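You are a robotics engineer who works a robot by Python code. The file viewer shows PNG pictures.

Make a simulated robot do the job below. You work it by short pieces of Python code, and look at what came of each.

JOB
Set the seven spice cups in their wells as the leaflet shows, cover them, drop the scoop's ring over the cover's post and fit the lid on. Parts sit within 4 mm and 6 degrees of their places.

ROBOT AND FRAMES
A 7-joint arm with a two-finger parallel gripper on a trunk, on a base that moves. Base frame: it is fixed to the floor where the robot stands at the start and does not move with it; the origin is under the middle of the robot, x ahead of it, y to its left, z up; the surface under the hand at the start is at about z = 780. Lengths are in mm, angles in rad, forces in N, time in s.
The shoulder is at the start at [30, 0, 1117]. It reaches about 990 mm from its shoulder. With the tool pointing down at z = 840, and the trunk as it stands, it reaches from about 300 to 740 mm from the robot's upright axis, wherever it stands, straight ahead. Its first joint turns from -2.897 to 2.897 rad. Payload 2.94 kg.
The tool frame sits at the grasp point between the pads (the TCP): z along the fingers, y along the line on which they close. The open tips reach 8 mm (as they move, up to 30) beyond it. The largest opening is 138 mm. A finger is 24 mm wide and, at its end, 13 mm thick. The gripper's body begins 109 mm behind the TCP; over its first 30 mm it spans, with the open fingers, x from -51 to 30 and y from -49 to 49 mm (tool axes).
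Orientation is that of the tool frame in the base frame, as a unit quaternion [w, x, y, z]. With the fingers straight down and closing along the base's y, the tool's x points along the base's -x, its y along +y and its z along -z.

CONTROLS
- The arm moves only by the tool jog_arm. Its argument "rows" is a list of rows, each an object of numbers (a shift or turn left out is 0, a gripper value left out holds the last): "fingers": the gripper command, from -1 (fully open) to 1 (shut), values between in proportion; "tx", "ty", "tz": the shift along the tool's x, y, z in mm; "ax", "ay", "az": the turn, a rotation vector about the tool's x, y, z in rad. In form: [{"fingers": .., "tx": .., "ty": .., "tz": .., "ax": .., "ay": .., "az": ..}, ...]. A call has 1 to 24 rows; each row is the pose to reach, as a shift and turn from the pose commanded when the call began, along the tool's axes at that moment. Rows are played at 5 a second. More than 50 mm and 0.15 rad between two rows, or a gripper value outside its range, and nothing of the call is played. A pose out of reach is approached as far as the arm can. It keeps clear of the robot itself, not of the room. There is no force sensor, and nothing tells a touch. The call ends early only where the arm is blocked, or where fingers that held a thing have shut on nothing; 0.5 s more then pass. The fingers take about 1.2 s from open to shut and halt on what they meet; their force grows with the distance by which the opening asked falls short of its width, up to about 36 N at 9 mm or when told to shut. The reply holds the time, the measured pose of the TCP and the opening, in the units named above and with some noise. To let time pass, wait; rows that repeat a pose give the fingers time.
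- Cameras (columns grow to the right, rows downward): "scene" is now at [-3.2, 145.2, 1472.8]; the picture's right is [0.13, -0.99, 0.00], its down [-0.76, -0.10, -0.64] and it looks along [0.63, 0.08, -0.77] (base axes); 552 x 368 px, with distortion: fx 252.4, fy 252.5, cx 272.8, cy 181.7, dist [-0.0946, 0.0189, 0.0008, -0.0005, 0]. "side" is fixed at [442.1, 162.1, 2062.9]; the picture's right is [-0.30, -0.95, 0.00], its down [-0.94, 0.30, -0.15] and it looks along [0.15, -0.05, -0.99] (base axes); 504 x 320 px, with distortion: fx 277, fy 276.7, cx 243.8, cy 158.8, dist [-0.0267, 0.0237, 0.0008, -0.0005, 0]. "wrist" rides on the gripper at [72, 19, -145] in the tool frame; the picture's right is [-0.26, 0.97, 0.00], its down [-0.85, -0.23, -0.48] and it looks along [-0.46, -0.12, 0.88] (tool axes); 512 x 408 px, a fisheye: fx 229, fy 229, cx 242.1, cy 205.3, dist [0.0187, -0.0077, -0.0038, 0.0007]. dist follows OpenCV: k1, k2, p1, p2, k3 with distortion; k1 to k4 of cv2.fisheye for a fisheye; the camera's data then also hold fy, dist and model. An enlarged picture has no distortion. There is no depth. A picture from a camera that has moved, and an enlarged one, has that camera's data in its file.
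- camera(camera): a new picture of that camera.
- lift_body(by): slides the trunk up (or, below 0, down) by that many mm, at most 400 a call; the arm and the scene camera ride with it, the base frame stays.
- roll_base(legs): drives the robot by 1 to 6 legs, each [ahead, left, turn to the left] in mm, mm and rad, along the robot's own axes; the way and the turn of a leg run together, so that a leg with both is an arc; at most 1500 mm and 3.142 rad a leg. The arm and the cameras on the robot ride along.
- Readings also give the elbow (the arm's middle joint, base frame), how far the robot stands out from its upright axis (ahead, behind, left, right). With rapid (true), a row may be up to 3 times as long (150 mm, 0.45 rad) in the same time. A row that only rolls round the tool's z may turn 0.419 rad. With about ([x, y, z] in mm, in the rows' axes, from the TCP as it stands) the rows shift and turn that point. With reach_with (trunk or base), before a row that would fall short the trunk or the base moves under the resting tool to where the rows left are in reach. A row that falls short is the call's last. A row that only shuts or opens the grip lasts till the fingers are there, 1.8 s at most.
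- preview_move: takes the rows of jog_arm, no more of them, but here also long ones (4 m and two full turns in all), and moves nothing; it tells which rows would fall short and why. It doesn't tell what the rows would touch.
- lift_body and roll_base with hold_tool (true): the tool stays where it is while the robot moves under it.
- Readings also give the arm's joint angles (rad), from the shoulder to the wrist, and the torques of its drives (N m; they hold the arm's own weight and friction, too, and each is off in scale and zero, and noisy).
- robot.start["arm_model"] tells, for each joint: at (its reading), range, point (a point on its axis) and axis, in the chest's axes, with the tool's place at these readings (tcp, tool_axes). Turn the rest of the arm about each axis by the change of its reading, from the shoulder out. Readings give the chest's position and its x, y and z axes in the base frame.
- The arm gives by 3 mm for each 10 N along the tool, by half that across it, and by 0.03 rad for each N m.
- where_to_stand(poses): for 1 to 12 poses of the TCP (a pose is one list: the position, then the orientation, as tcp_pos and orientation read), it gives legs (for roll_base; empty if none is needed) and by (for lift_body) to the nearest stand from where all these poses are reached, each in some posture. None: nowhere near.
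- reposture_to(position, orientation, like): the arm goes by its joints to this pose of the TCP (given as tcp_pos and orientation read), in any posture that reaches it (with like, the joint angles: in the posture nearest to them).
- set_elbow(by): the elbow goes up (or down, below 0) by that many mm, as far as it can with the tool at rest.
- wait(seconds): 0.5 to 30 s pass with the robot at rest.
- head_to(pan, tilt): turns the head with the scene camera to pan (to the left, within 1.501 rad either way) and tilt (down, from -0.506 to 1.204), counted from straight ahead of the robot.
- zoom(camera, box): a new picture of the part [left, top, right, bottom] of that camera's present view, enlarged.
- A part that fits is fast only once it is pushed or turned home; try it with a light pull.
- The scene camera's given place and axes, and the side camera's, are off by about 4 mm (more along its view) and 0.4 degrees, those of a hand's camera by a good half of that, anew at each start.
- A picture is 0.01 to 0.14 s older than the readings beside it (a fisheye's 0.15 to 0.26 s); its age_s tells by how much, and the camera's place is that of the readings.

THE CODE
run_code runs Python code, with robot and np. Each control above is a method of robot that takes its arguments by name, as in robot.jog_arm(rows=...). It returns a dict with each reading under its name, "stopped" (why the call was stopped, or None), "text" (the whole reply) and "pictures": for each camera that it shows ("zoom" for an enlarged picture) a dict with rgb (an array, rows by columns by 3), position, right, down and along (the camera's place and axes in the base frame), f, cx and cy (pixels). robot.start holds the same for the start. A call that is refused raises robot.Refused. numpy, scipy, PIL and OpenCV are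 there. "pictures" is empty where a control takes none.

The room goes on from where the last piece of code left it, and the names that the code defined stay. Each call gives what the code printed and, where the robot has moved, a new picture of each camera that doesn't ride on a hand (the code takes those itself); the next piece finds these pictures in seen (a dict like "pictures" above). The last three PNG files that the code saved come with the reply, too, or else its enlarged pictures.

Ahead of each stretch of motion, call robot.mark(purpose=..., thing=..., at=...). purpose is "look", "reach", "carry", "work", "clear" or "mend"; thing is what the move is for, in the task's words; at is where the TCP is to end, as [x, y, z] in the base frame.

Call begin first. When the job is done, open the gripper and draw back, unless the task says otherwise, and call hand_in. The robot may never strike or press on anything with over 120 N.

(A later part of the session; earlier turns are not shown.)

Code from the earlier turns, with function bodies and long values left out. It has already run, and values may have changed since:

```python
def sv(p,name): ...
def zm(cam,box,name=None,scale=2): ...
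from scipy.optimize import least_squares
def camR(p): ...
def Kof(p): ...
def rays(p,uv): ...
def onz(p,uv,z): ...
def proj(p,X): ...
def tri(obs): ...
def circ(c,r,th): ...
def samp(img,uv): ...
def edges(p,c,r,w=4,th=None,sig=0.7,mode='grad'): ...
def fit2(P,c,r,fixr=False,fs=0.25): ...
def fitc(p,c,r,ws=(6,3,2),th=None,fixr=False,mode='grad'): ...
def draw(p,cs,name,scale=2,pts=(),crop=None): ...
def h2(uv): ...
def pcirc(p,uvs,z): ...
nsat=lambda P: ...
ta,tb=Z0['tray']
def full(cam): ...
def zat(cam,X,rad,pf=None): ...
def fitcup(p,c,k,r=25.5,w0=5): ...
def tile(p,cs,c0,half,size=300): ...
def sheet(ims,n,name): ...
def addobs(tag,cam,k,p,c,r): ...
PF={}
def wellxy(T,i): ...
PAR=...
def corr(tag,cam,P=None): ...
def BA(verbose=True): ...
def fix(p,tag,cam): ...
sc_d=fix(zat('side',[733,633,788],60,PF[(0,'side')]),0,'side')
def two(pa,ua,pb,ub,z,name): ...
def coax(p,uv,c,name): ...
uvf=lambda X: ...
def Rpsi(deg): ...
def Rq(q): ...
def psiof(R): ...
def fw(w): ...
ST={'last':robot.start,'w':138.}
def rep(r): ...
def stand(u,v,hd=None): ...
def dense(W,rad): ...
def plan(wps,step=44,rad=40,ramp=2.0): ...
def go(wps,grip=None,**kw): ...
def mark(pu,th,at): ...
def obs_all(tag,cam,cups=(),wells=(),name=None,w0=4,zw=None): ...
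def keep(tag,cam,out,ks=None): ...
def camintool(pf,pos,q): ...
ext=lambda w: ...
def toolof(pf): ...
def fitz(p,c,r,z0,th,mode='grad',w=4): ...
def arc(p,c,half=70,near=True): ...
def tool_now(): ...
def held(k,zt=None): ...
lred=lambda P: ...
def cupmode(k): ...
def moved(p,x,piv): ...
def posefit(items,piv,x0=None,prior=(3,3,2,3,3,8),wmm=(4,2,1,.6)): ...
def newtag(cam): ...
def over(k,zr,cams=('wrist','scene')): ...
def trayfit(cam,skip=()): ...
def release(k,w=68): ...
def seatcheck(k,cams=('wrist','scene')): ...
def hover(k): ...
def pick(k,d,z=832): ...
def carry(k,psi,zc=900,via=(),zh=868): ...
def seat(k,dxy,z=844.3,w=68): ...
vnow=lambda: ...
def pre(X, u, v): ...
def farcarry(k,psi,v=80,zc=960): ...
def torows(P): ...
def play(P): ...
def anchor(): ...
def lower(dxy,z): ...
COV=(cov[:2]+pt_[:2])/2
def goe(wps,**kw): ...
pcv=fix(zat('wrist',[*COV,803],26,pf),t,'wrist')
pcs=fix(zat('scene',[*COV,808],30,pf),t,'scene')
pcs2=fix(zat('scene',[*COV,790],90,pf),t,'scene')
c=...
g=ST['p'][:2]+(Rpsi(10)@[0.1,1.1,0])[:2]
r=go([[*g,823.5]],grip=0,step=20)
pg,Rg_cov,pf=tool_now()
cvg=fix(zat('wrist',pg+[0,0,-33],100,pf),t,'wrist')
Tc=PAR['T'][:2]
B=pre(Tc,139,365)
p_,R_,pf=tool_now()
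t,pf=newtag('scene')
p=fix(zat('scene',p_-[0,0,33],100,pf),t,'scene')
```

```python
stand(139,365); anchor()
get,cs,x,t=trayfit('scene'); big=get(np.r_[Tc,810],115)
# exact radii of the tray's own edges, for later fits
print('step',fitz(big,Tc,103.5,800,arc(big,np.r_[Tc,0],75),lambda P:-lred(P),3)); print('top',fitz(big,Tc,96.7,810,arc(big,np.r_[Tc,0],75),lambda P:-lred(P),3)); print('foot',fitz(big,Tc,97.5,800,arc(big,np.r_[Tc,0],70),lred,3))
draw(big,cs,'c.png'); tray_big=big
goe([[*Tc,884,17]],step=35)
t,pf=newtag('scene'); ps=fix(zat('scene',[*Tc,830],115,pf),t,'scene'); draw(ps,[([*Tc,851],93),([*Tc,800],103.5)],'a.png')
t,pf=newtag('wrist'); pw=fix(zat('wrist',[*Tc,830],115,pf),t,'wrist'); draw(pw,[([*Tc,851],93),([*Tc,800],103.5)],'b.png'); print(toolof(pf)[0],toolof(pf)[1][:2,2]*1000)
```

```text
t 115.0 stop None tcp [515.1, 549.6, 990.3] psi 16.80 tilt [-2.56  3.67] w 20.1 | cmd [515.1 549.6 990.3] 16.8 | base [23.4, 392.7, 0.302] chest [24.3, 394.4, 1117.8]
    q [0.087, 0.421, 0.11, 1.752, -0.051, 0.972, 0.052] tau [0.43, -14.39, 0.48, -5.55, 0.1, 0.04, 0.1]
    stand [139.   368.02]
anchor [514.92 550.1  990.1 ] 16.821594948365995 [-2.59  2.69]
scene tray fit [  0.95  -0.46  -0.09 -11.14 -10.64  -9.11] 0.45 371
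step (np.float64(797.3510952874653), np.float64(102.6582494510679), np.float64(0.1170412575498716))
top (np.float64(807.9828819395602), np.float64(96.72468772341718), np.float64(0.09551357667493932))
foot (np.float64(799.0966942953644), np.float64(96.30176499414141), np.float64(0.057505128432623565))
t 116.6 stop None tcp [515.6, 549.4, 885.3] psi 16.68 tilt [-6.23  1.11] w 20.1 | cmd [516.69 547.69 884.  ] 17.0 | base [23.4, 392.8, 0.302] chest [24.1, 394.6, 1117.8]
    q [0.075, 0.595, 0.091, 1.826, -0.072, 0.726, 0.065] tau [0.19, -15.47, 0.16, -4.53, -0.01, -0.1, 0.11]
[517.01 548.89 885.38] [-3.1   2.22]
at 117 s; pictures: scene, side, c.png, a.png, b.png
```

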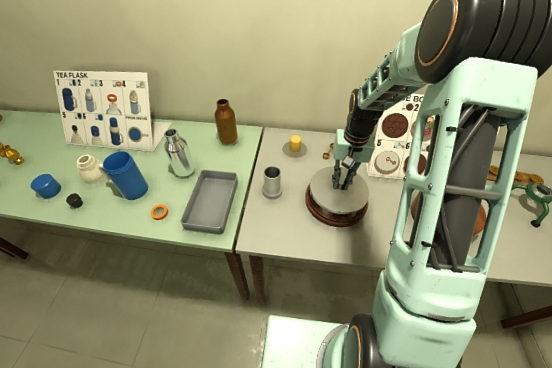

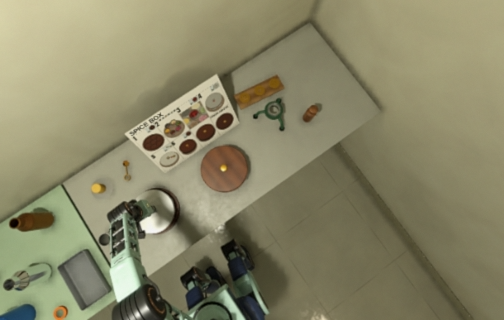

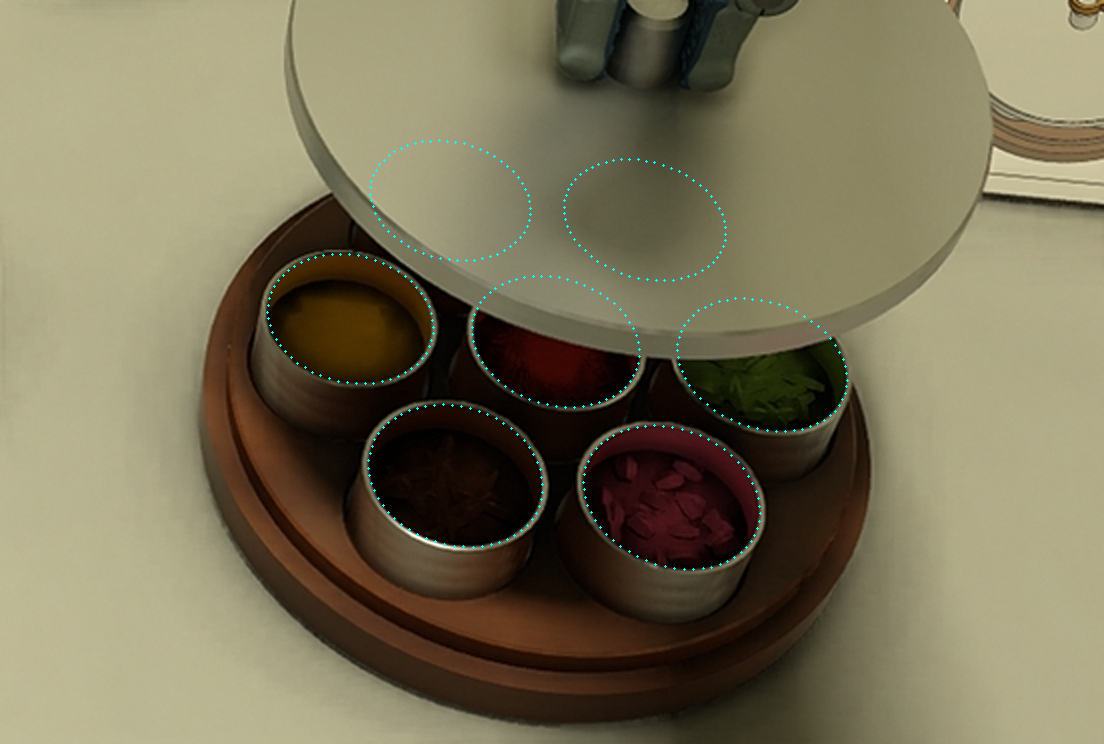

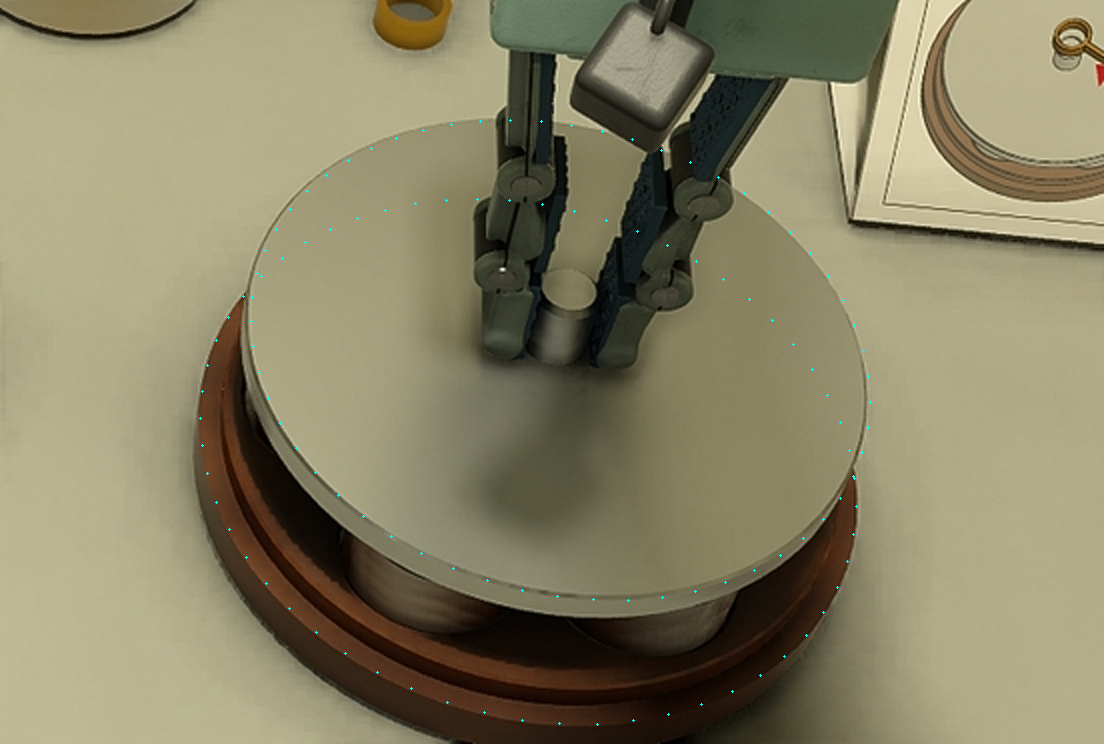

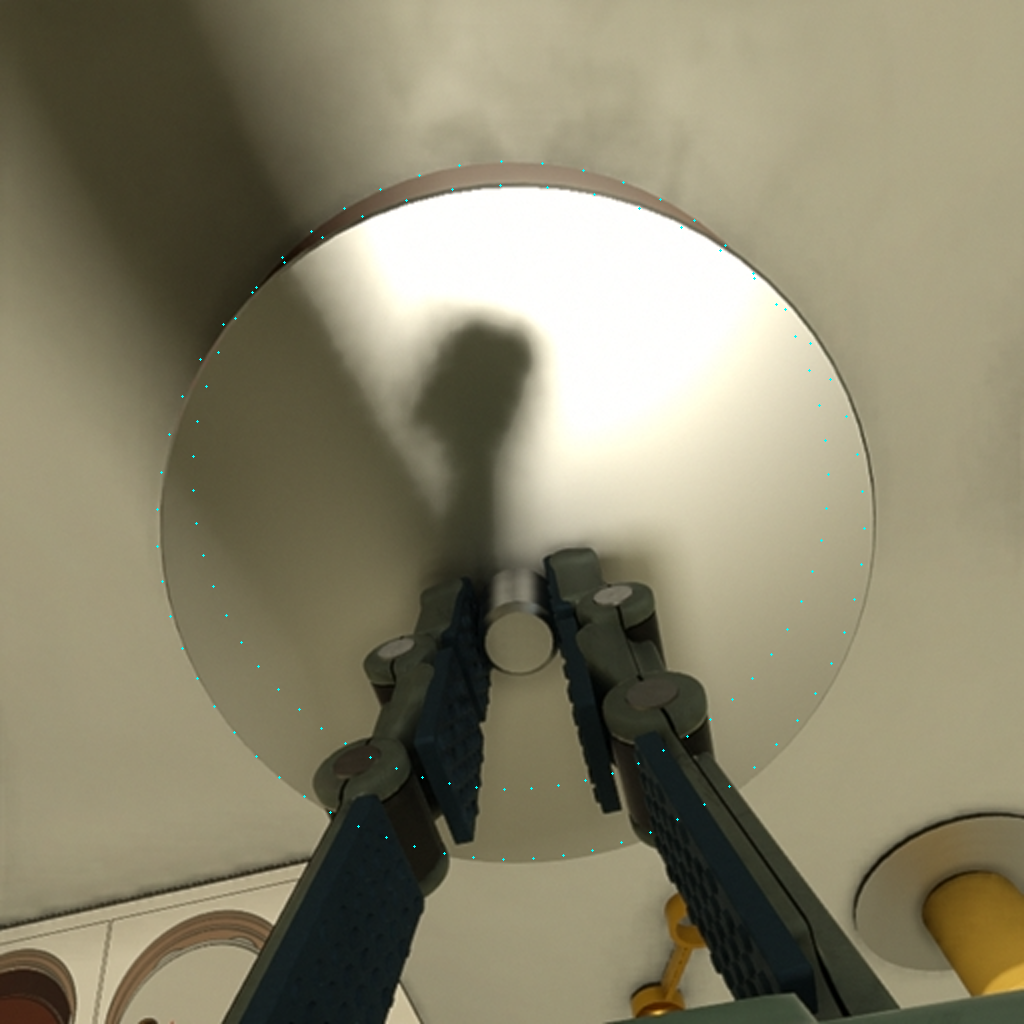

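```python
tf=fix(ta,0,'scene'); C0=np.r_[Tc,0]
nl=lambda P:-lred(P)
E_step=fitz(tf,Tc,103.5,800,arc(tf,C0,80),nl,3); E_top=fitz(tf,Tc,96.7,810,arc(tf,C0,80),nl,3); E_foot=fitz(tf,Tc,97.3,801,arc(tf,C0,70),lred,3); print(E_step,E_top,E_foot)
def trayoff(p):
    ds=[]
    for (z,r,_),m,h in ((E_step,nl,70),(E_top,nl,70),(E_foot,lred,65)):
        c,_,e=fitc(p,[*Tc,z],r,ws=(3,2,2),th=arc(p,C0,h),fixr=True,mode=m); print('  tray edge',c[:2]-Tc,round(e,3)); ds.append(c[:2]-Tc)
    return np.mean(ds,0)
dS=trayoff(ps)
cS,rS,e=fitc(ps,[*Tc,852],93,ws=(4,2,2),th=arc(ps,C0,100,False)); print('scene far edge',cS[:2]-Tc,rS,e)
cB,rB,e=fitc(ps,[*Tc,842],93.5,ws=(4,2,2),th=arc(ps,C0,75,True),mode=lambda P:-P[...,2]); print('scene skirt bottom',cB[:2]-Tc,rB,e)
t,pf=newtag('side'); pd=fix(zat('side',[*Tc,830],115,pf),t,'side')
cD,rD,e=fitc(pd,[*Tc,852],93,ws=(4,2,2)); print('side',cD[:2]-Tc,rD,e)
draw(pd,[(cD,rD),([*Tc,800],104)],'a.png'); draw(ps,[(cS,rS),(cB,rB)],'b.png')
cW,rW,e=fitc(pw,[*Tc,852],93,ws=(4,2,2)); print('wrist',cW[:2]-Tc,rW,e)
t,pf=newtag('scene'); pp=fix(zat('scene',[*Tc,866],35,pf),t,'scene'); draw(pp,[([*Tc,876],8),([*Tc,852],10)],'c.png')
```

```text
(np.float64(800.0621805170827), np.float64(104.08264301181352), np.float64(0.08213608740649647)) (np.float64(808.9047005230193), np.float64(97.08648285447917), np.float64(0.07149483938611212)) (np.float64(800.7203541061212), np.float64(97.29486909020018), np.float64(0.1134212994466921))
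  tray edge [-0.33  0.  ] 0.096
  tray edge [-0.3   0.09] 0.066
  tray edge [-0.25 -0.2 ] 0.089
scene far edge [-1.5  1.5] 93.62726950155512 0.12379390708611027
scene skirt bottom [-0.06  1.45] 93.75018925001282 0.06371681616548841
side [-0.3   1.48] 92.63663847708088 0.2926226277748043
wrist [0.56 1.56] 93.29356555176889 0.20410892925545454
at 117 s; pictures: a.png, b.png, c.png
```

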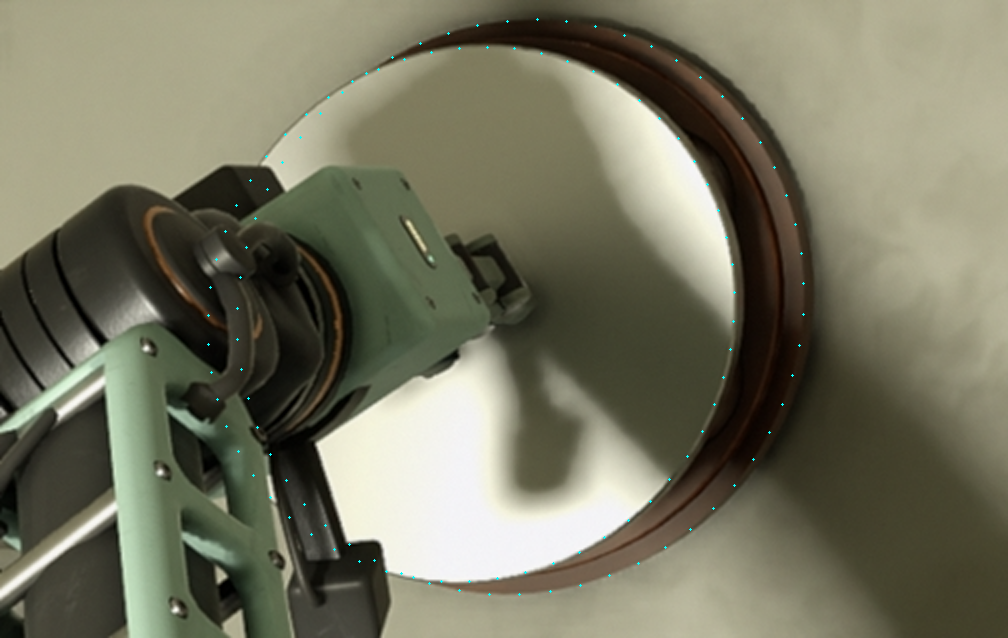

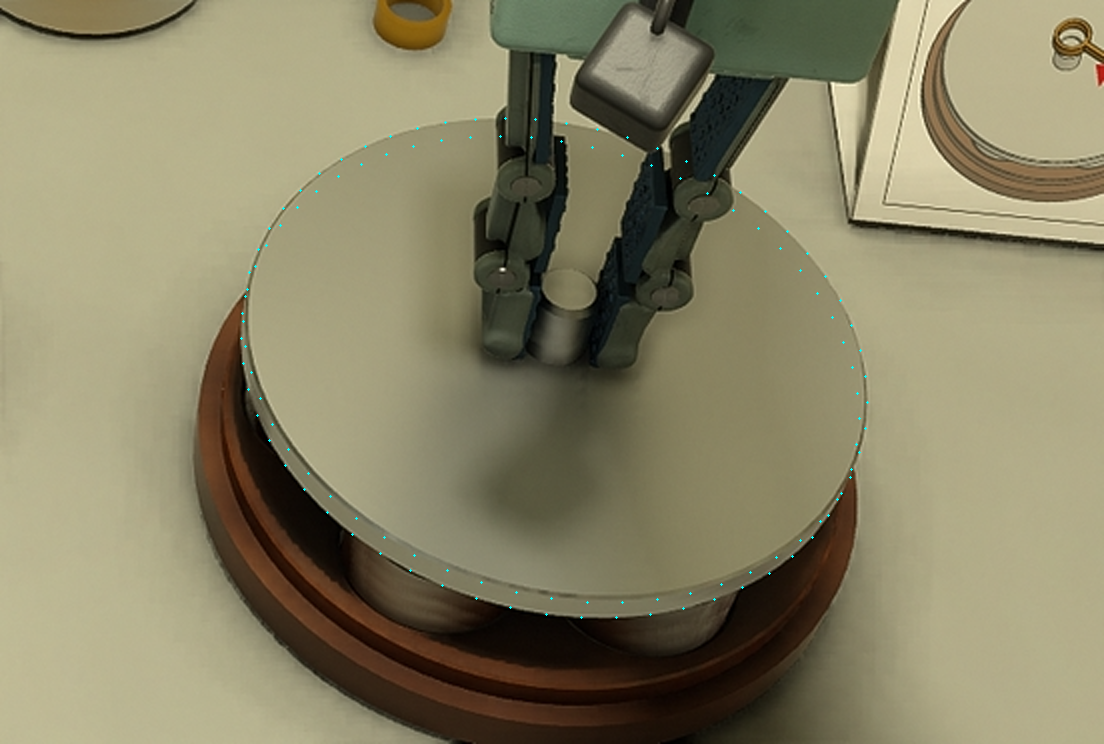

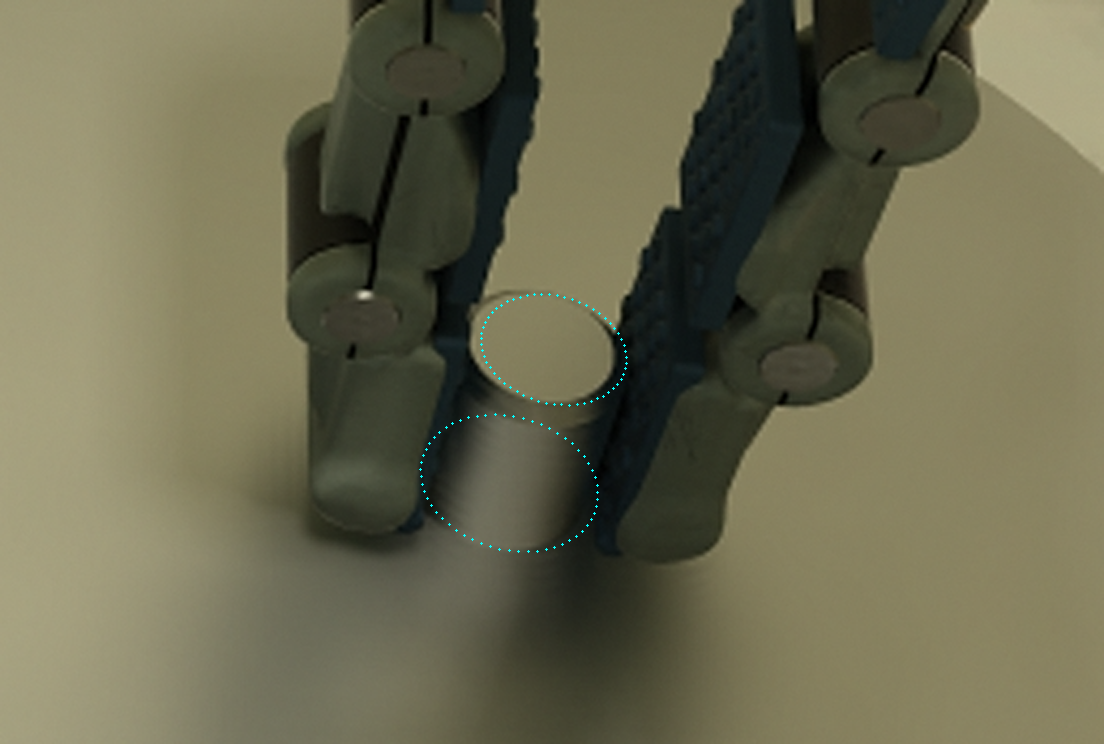

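```python
g=ST['p'][:2]+[-.1,-1.7]
play([[*g,z,17,0] for z in (882,878,875,872.5,870.5,869.8)])
def coverpose(z):
    t,pf=newtag('scene'); ps=fix(zat('scene',[*Tc,825],115,pf),t,'scene'); dS=trayoff(ps)
    cB,rB,e=fitc(ps,[*Tc,z-10],93.75,ws=(5,2,2),th=arc(ps,C0,75,True),mode=lambda P:-P[...,2],fixr=True); print('scene skirt bottom',cB[:2]-Tc-dS,rB,e)
    pp=fix(zat('scene',[*Tc,z+14],35,pf),t,'scene'); cP,rP,e=fitc(pp,[*Tc,z+24],8,ws=(8,3,2),mode='down'); print('scene post',cP[:2]-Tc-dS,rP,e)
    t,pf=newtag('side'); pd=fix(zat('side',[*Tc,825],115,pf),t,'side'); cD,rD,e=fitc(pd,[*Tc,z],93,ws=(4,2,2)); print('side',cD[:2]-Tc,rD,e)
    draw(pd,[(cD,rD),([*Tc,800],104)],'a.png'); draw(ps,[(cB,rB),(cP,rP)],'b.png')
coverpose(838)
```

```text
t 118.3 stop None tcp [517.1, 546.7, 869.4] psi 16.91 tilt [-2.27  1.68] w 20.1 | cmd [516.59 545.99 869.8 ] 17.0 | base [23.4, 392.8, 0.302] chest [24.2, 394.6, 1117.8]
    q [0.079, 0.621, 0.087, 1.833, -0.075, 0.695, 0.061] tau [0.03, -15.31, 0.35, -4.43, 0.0, -0.07, 0.15]
  tray edge [-0.23  0.06] 0.088
  tray edge [-0.21  0.13] 0.05
  tray edge [-0.12 -0.1 ] 0.045
scene skirt bottom [ 0.05 -1.37] 93.75 0.056909708436840845
scene post [-0.36 -1.69] 7.901845544440525 0.07437633889319706
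side [-0.23 -1.41] 92.74958508978358 0.23909702188917947
at 118 s; pictures: scene, side, a.png, b.png
```

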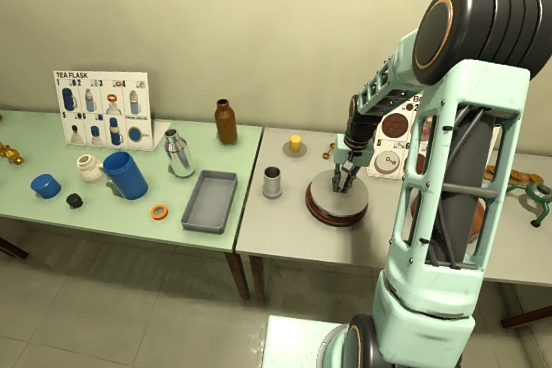

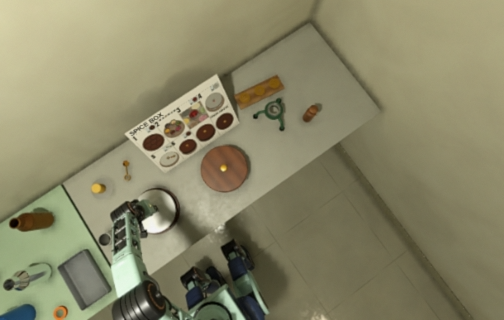

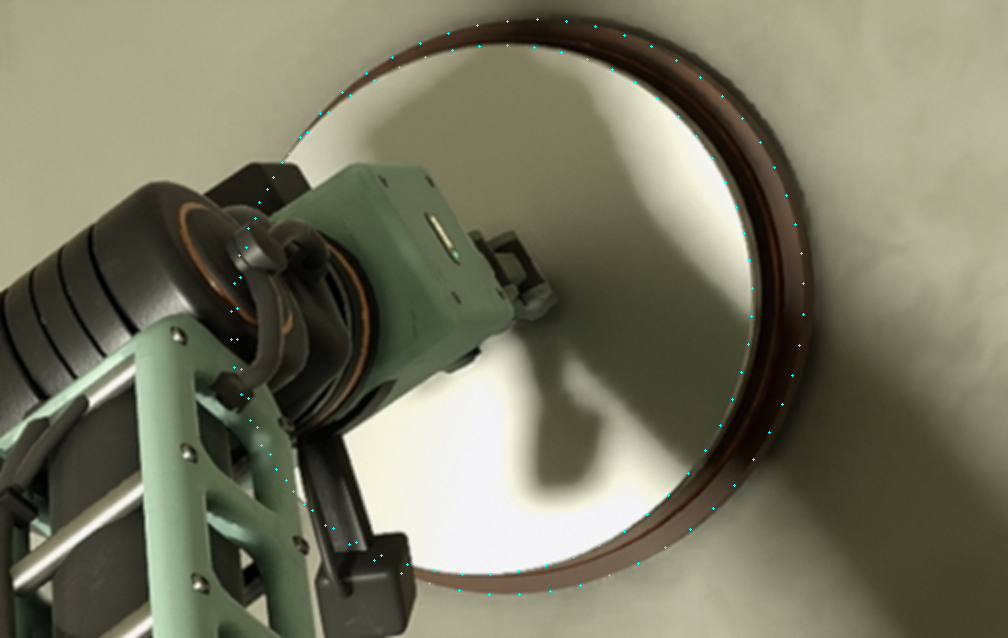

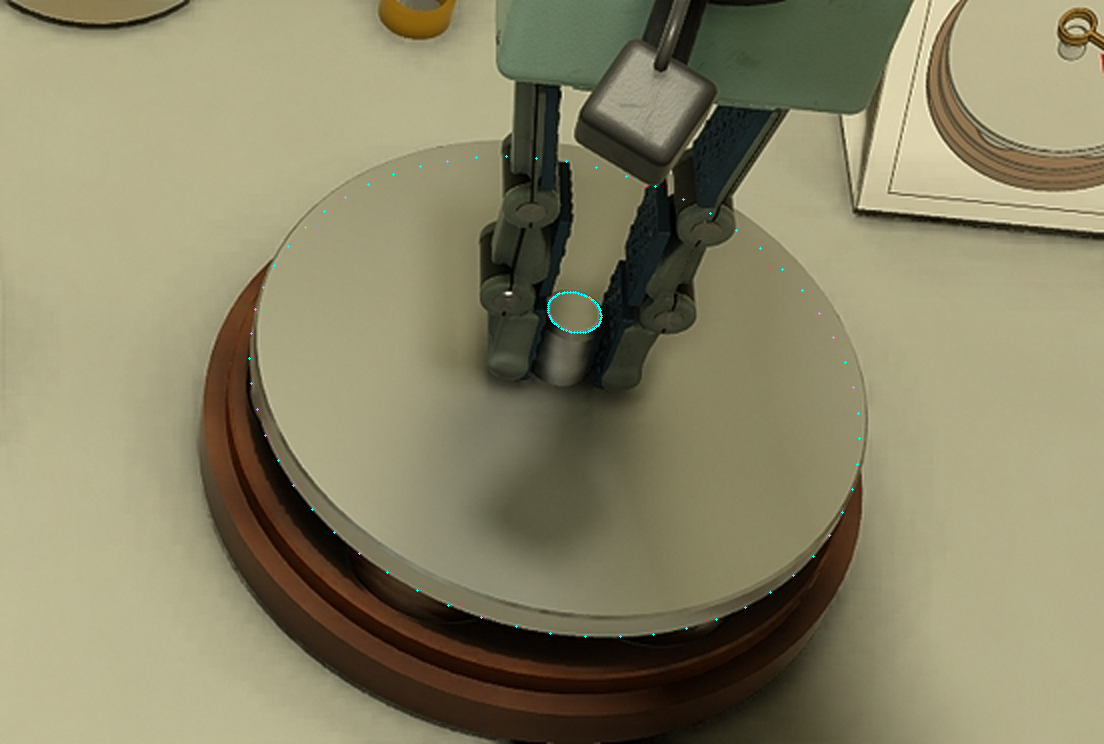

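```python
g=ST['p'][:2]+[0,1.3]
play([[*g,868.6,17,0]])
mark('clear','cover',ST['p'])
play([[*g,868.6,17,44]])
coverpose(837)
t,pf=newtag('scene'); sc_s2=fix(zat('scene',[735,634,788],50,pf),t,'scene'); draw(sc_s2,[],'c.png')
```

```text
t 118.9 stop None tcp [518.3, 547.1, 869.6] psi 16.68 tilt [-2.56  3.67] w 20.1 | cmd [516.59 547.29 868.6 ] 17.0 | base [23.4, 392.8, 0.302] chest [24.2, 394.6, 1117.8]
    q [0.075, 0.625, 0.087, 1.831, -0.075, 0.691, 0.065] tau [-0.25, -15.74, 0.08, -3.98, -0.05, 0.14, 0.23]
t 119.7 stop None tcp [518.0, 547.0, 869.6] psi 16.80 tilt [-0.29  1.98] w 43.9 | cmd [516.59 547.29 868.6 ] 17.0 | base [23.4, 392.8, 0.302] chest [24.1, 394.6, 1117.8]
    q [0.073, 0.625, 0.086, 1.831, -0.075, 0.689, 0.065] tau [0.26, -14.75, 0.39, -4.38, 0.04, 0.08, 0.12]
  tray edge [-0.17  0.08] 0.044
  tray edge [-0.16  0.14] 0.054
  tray edge [-0.07 -0.1 ] 0.068
scene skirt bottom [ 0.13 -0.17] 93.75 0.05917646317239189
scene post [-0.36 -0.46] 7.916100047183098 0.06482389284378431
side [ 0.2  -0.18] 92.8085955260105 0.2241570957211536
at 120 s; pictures: scene, side, a.png, b.png, c.png
```

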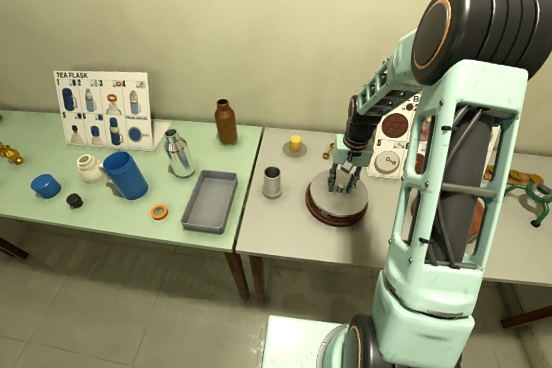

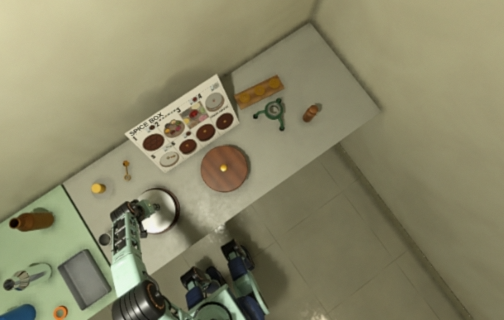

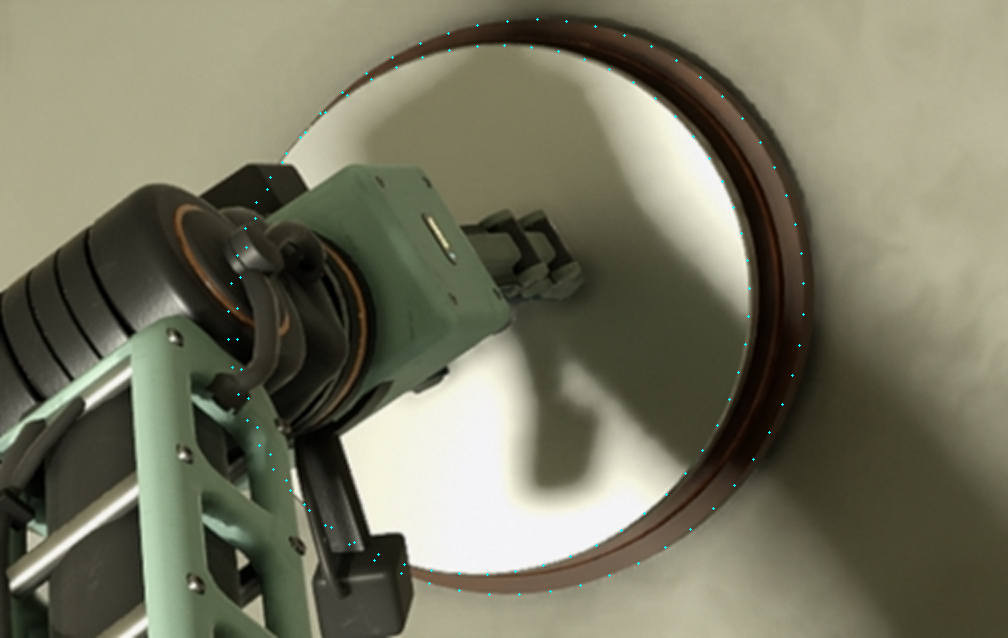

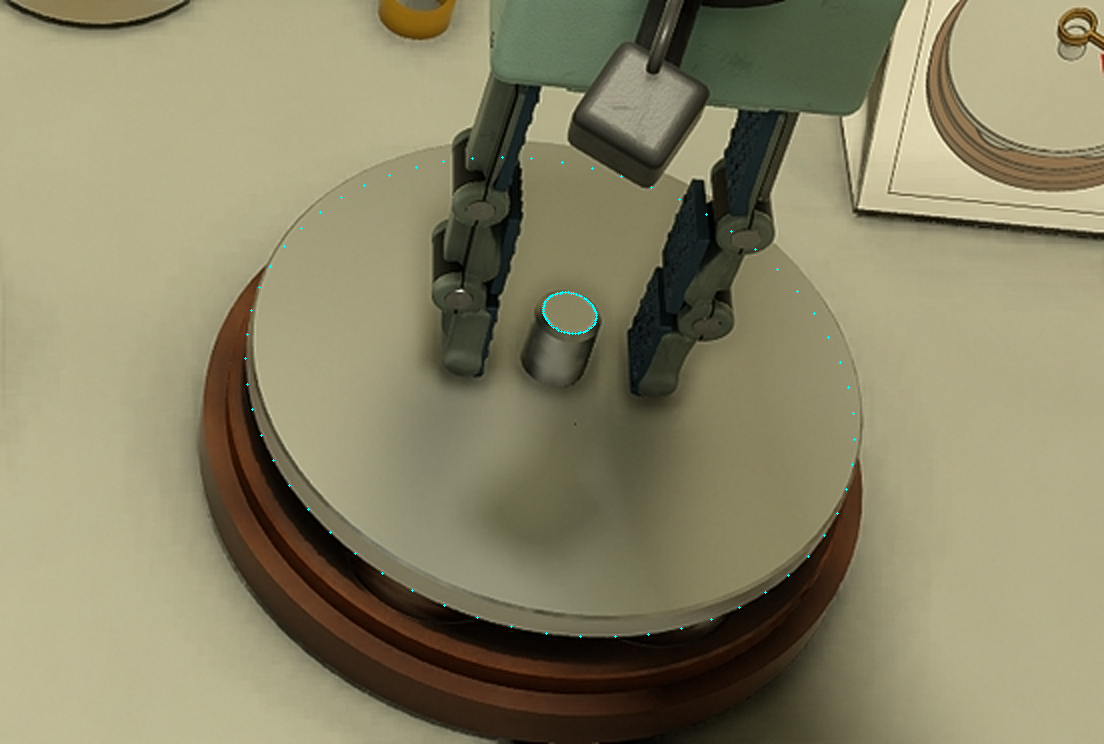

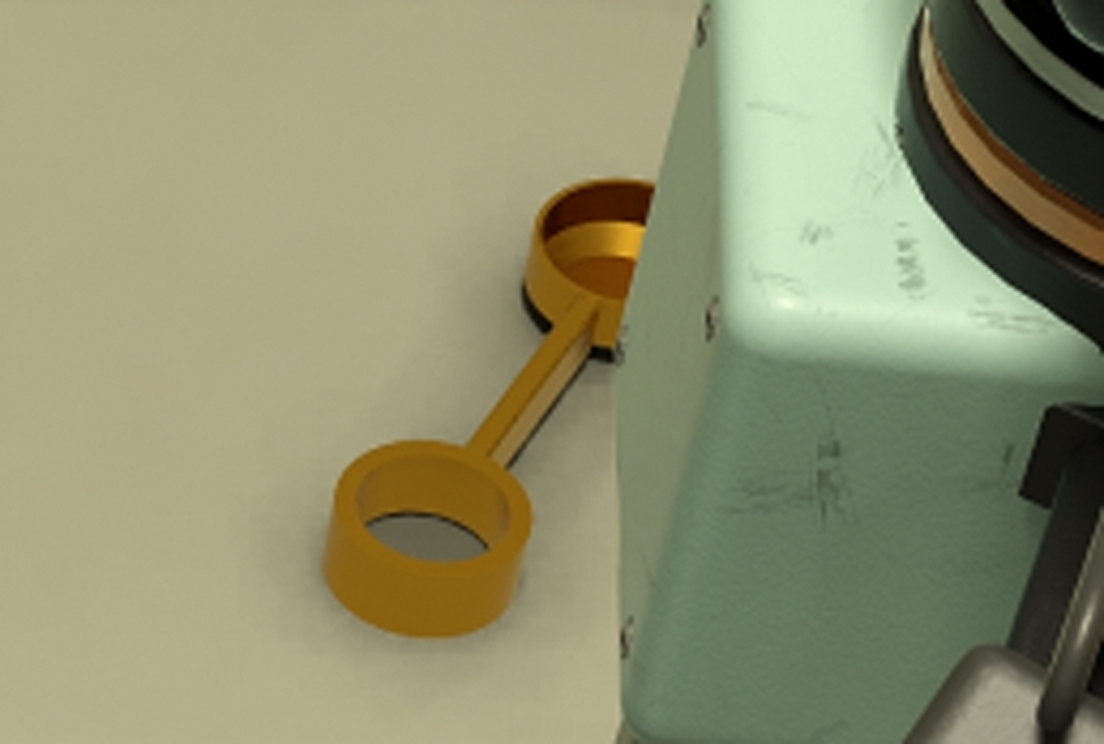

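```python
c,r=pcirc(sc_s2,[(333,500),(420,440),(532,517),(440,578),(365,555),(500,470)],792); print(c,r)
sd_=fix({**sc_d,**{k:PF[(0,'side')][k] for k in('position','right','down','along')}},0,'side')
c2,r2=pcirc(sd_,[(403,453),(476,380),(549,453),(476,526)],792); cb,rb=pcirc(sd_,[(370,107),(444,33),(518,107),(444,182)],792); print(c2,r2,cb)
SA=np.degrees(np.arctan2(*(cb-c2)[1::-1])); RING=(c[:2]+c2[:2])/2; print(SA,RING)
for z in (835,811): print(robot.preview_move(rows=torows([np.array([*RING,z,SA,46])])[0])['text'])
mark('reach','scoop',[*RING,812])
A=ST['p'][:2].copy()
goe([[*A,910,15,44],[*RING,895,SA,46],[*RING,834]],rad=25,step=40)
t,pf=newtag('wrist'); p_,R_=toolof(pf); print(p_,R_[:2,2]*1000)
pr=fix(zat('wrist',[*RING,790],28,pf),t,'wrist'); draw(pr,[([*RING,792],13.75)],'a.png')
t,pf=newtag('scene'); prs=fix(zat('scene',[*RING,797],40,pf),t,'scene'); draw(prs,[([*RING,792],13.75)],'b.png',pts=[p_+R_@[12,y,28.8] for y in(-23,23)])
```

```text
[704.05 640.27 792.  ] 13.761197127639814
[704.52 640.48 792.  ] 13.722435736401701 [769.99 630.29 792.  ]
-8.846486519991776 [704.29 640.38]
every row is in reach
every row is in reach
t 122.4 stop None tcp [704.6, 640.3, 834.1] psi -8.83 tilt [-3.83  2.3 ] w 43.9 | cmd [704.29 640.38 834.  ] -8.8 | base [23.4, 392.8, 0.302] chest [24.1, 394.6, 1117.8]
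    q [-0.047, 1.264, -0.016, 0.654, 0.019, 1.223, 0.492] tau [0.48, -22.35, -0.11, -5.5, 0.0, -0.07, 0.1]
[704.4  640.75 834.74] [-1.15  2.63]
at 122 s; pictures: scene, side, a.png, b.png
```

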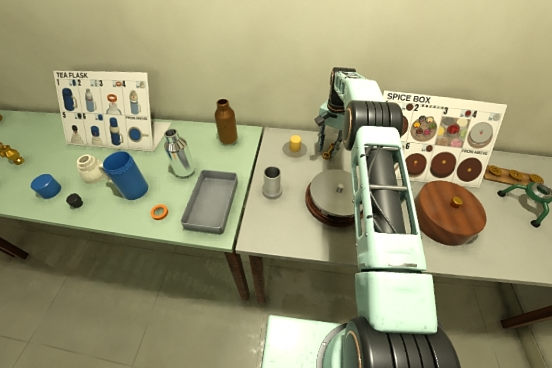

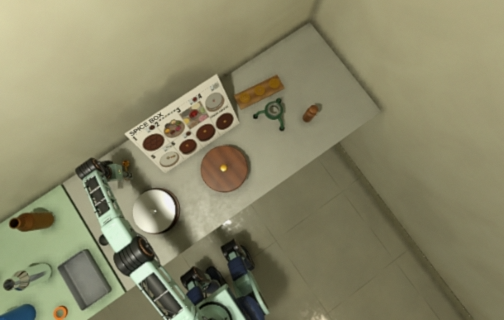

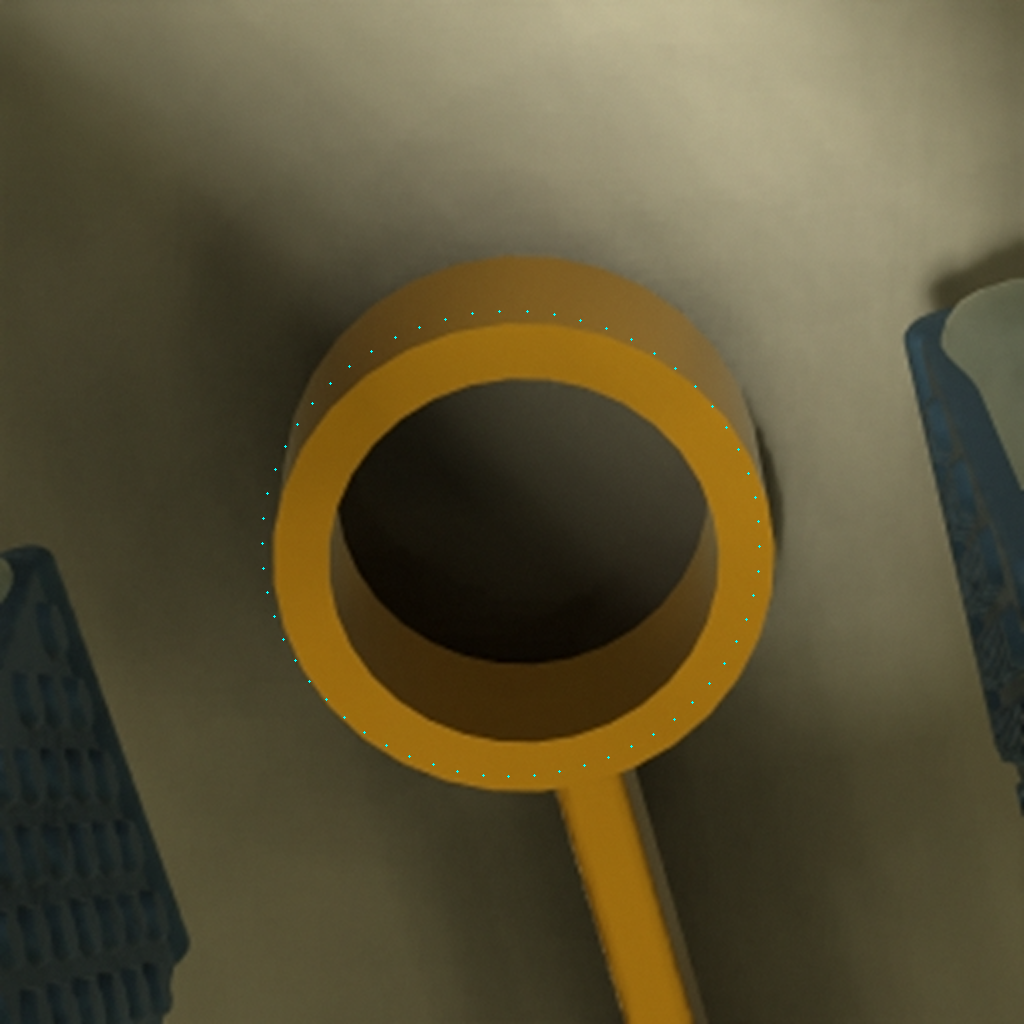

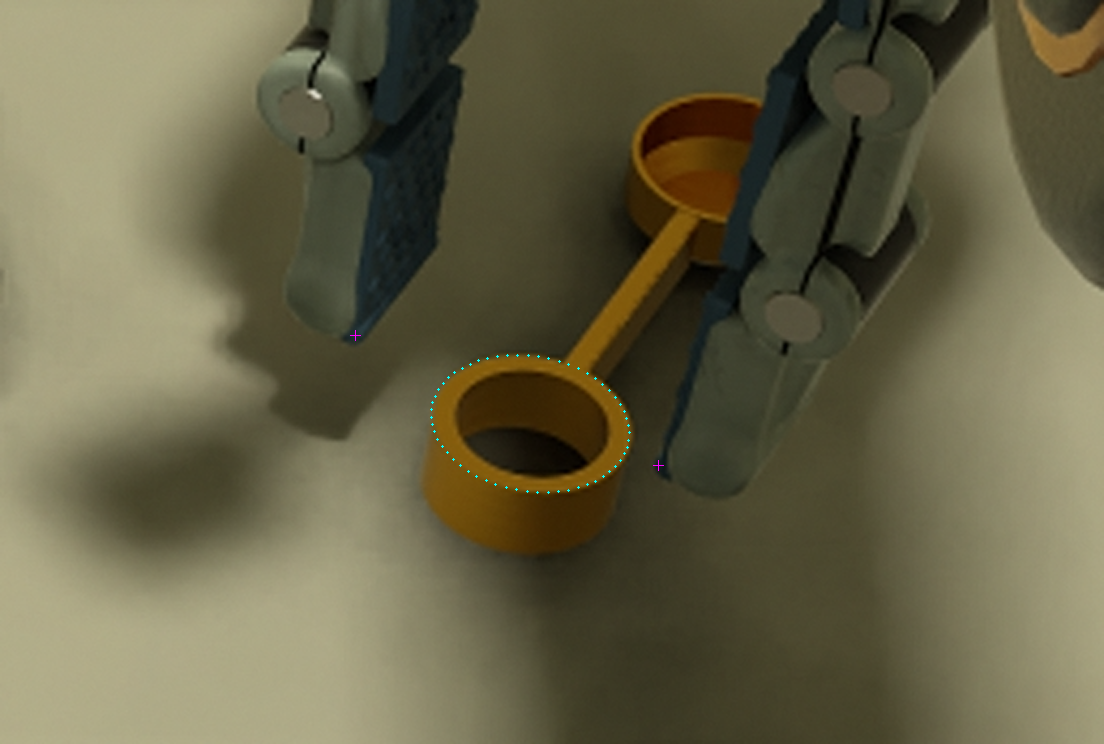

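```python
co,ro,e=fitc(pr,[*RING,792],13.75,ws=(12,4,2),mode=nl); ci,ri,e2=fitc(pr,co,10.7,ws=(6,3,2),mode=lred); print(co,ro,e,ci,ri,e2,R_.T@(ci-p_))
print('bottom',fitz(pr,ci,ri,780,arc(pr,ci,60,False),lred,5),fitz(pr,co,ro,780,arc(pr,ci,60,True),nsat,5))
g=ST['p'][:2]+[.3,-.2]
r=go([[*g,812]],grip=0,step=18)
assert 23<r['gripper_width']<30
def ringintool(zt):
    t,pf=newtag('wrist'); p_,R_=toolof(pf); X=p_+R_@[0,.4,zt]; p=fix(zat('wrist',X-[0,0,10],30,pf),t,'wrist')
    ci,ri,e=fitc(p,X,10.7,ws=(14,5,2),mode=lambda P:P[...,0]-P[...,2]); print('ring in tool',R_.T@(ci-p_),ri,e,'tcp',p_,R_[:2,2]*1000); return p,ci,ri,t
p,ci,ri,t=ringintool(20); draw(p,[(ci,ri)],'c.png'); full_g=PF[(t,'wrist')]
POST=Tc+[-.1,-.3]; mark('carry','scoop',[*POST,869])
goe([[*g,900,SA-10],[*POST,925,-102.8],[*POST,900]],rad=25,step=36)
p,ci,ri,t=ringintool(20); draw(p,[(ci,ri),([*POST,861],8)],'a.png')
sheet([full_g['rgb'],PF[(t,'wrist')]['rgb']],2,'b.png')
```

```text
[705.33 640.68 792.  ] 13.890791095980775 0.023304756783951497 [705.33 640.7  792.  ] 10.723015299384217 0.016888445033449884 [-0.99 -0.02 42.74]
bottom (np.float64(780.7295497373991), np.float64(10.776876979764545), np.float64(0.01862016675536271)) (np.float64(780.3430174828841), np.float64(13.981767718845866), np.float64(0.025703882881260576))
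t 123.9 stop None tcp [704.3, 640.2, 812.7] psi -8.83 tilt [-3.83  2.3 ] w 28.5 | cmd [704.59 640.18 812.  ] -8.8 | base [23.4, 392.8, 0.302] chest [24.1, 394.6, 1117.8]
    q [-0.047, 1.304, -0.016, 0.637, 0.019, 1.203, 0.492] tau [0.22, -22.53, -0.48, -5.56, 0.03, 0.0, 0.15]
ring in tool [-0.31  0.61 20.  ] 10.719094182881568 0.014354778596112006 tcp [704.18 639.5  811.93] [-3.39  1.41]
t 127.6 stop None tcp [515.9, 547.6, 900.4] psi -102.66 tilt [ 0.63 -7.18] w 28.5 | cmd [516.59 547.39 900.  ] -102.8 | base [23.4, 392.8, 0.302] chest [24.1, 394.6, 1117.8]
    q [-0.291, 0.593, -0.377, 1.822, 0.29, 0.782, 1.862] tau [0.31, -14.37, -1.79, -4.74, 0.02, 0.13, 0.11]
ring in tool [-0.3   0.63 20.  ] 10.76992891206934 0.019354054941254084 tcp [516.51 544.63 901.65] [ 0.26 -3.79]
at 128 s; pictures: scene, side, c.png, a.png, b.png
```

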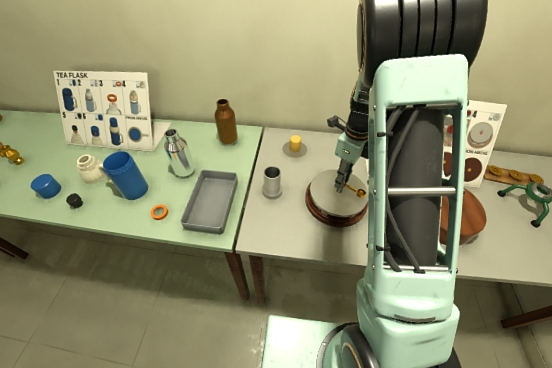

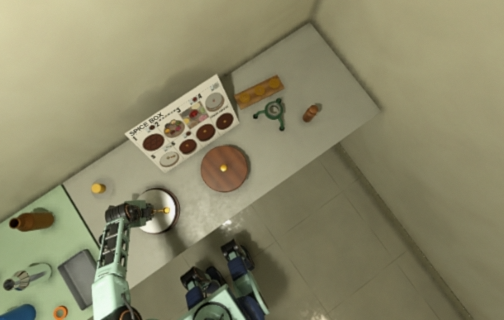

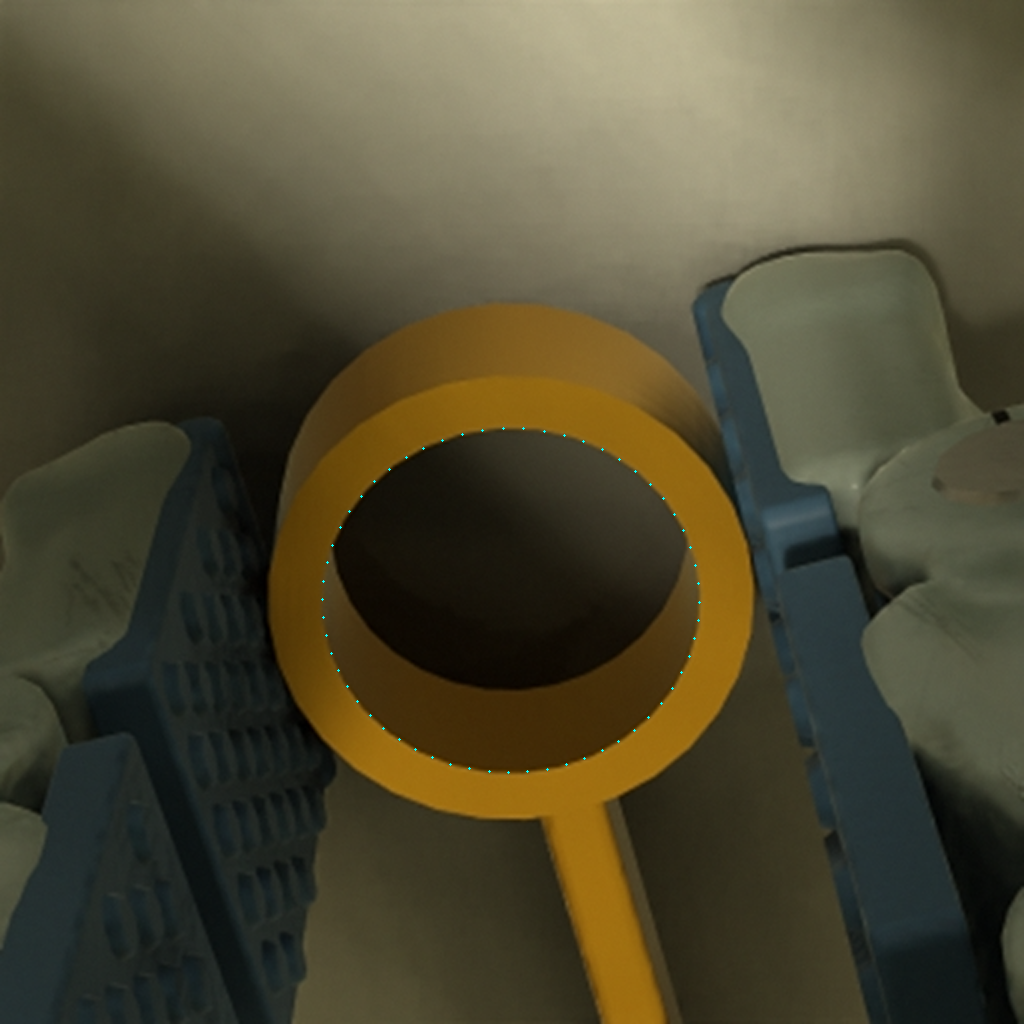

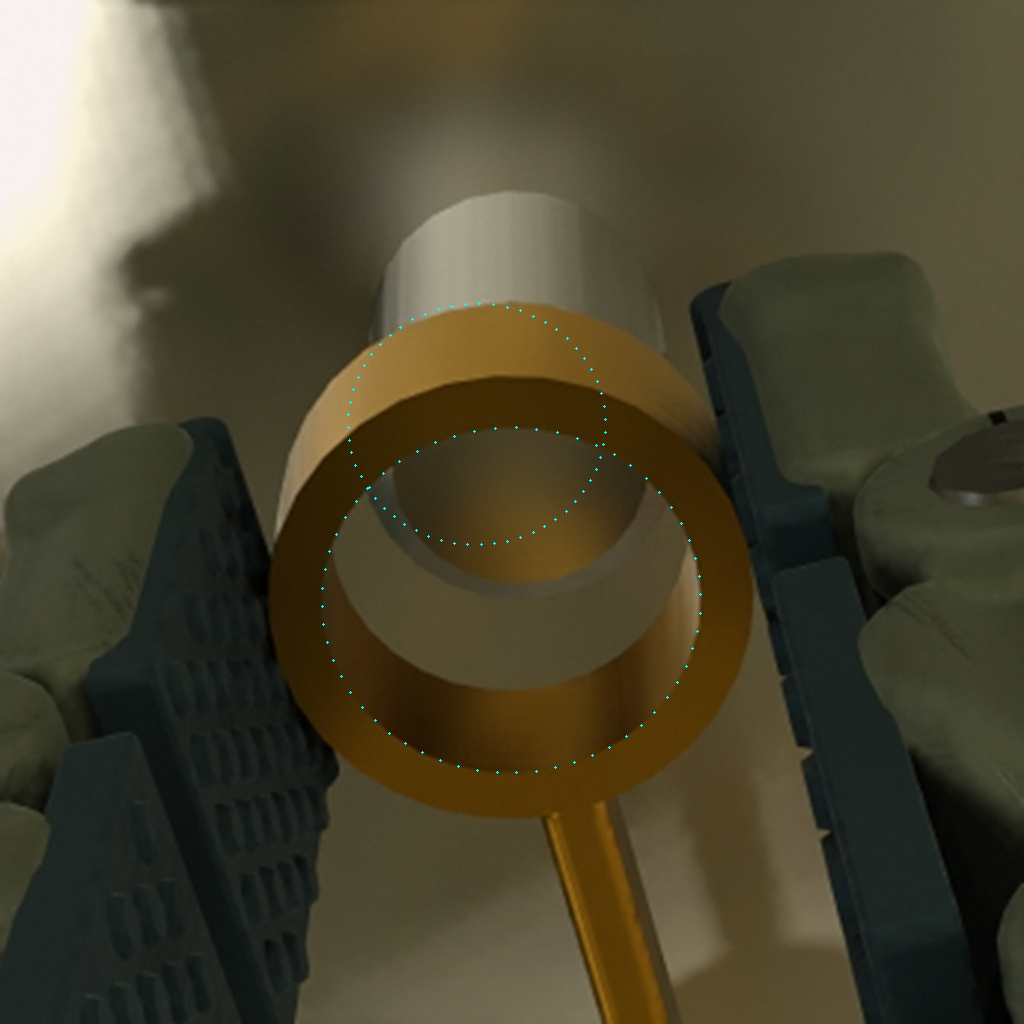

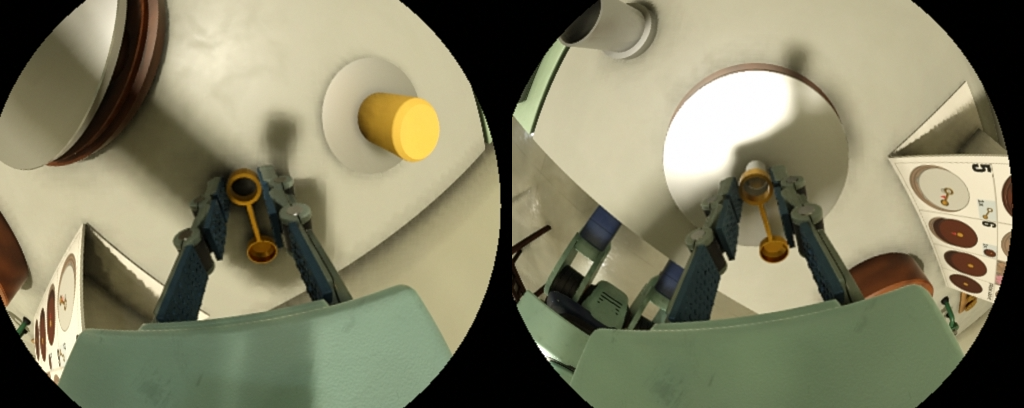

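```python
c0,_=pcirc(p,[(394,475),(430,548),(520,582),(600,555),(644,485)],861); print(c0,_)
x=np.r_[c0]
for w in (8,4,3):
    parts=[(0,8,arc(p,x,65,False),'grad'),(-2.2,10,arc(p,x,55,False),'up'),(-24,10,arc(p,x,65,True),'down')]
    Q=[edges(p,x+[0,0,dz],r,min(w,4) if dz>-5 else w,th,mode=m) for dz,r,th,m in parts]
    s=least_squares(lambda x:np.concatenate([np.linalg.norm(onz(p,q,x[2]+dz)[:,:2]-x[:2],axis=1)-r for q,(dz,r,_,_) in zip(Q,parts)]),x,loss='cauchy',f_scale=.1); x=s.x
print('post',x,np.median(abs(s.fun)),'ring',ci,'post-ring',x-ci)
draw(p,[(x+[0,0,dz],r) for dz,r,_,_ in parts],'a.png')
t,pf=newtag('scene'); pp=fix(zat('scene',[*Tc,865],50,pf),t,'scene'); draw(pp,[([*POST,880],13.9),([*POST,837],10)],'b.png')
t,pf=newtag('side'); pp=fix(zat('side',[*Tc,865],60,pf),t,'side'); draw(pp,[([*POST,880],13.9),([*POST,837],10)],'c.png')
```

```text
[517.73 543.72 861.  ] 7.9061275349662745
post [517.95 544.18 862.04] 0.03563593897618533 ring [517.06 544.12 881.65] post-ring [  0.89   0.06 -19.61]
at 128 s; pictures: a.png, b.png, c.png
```

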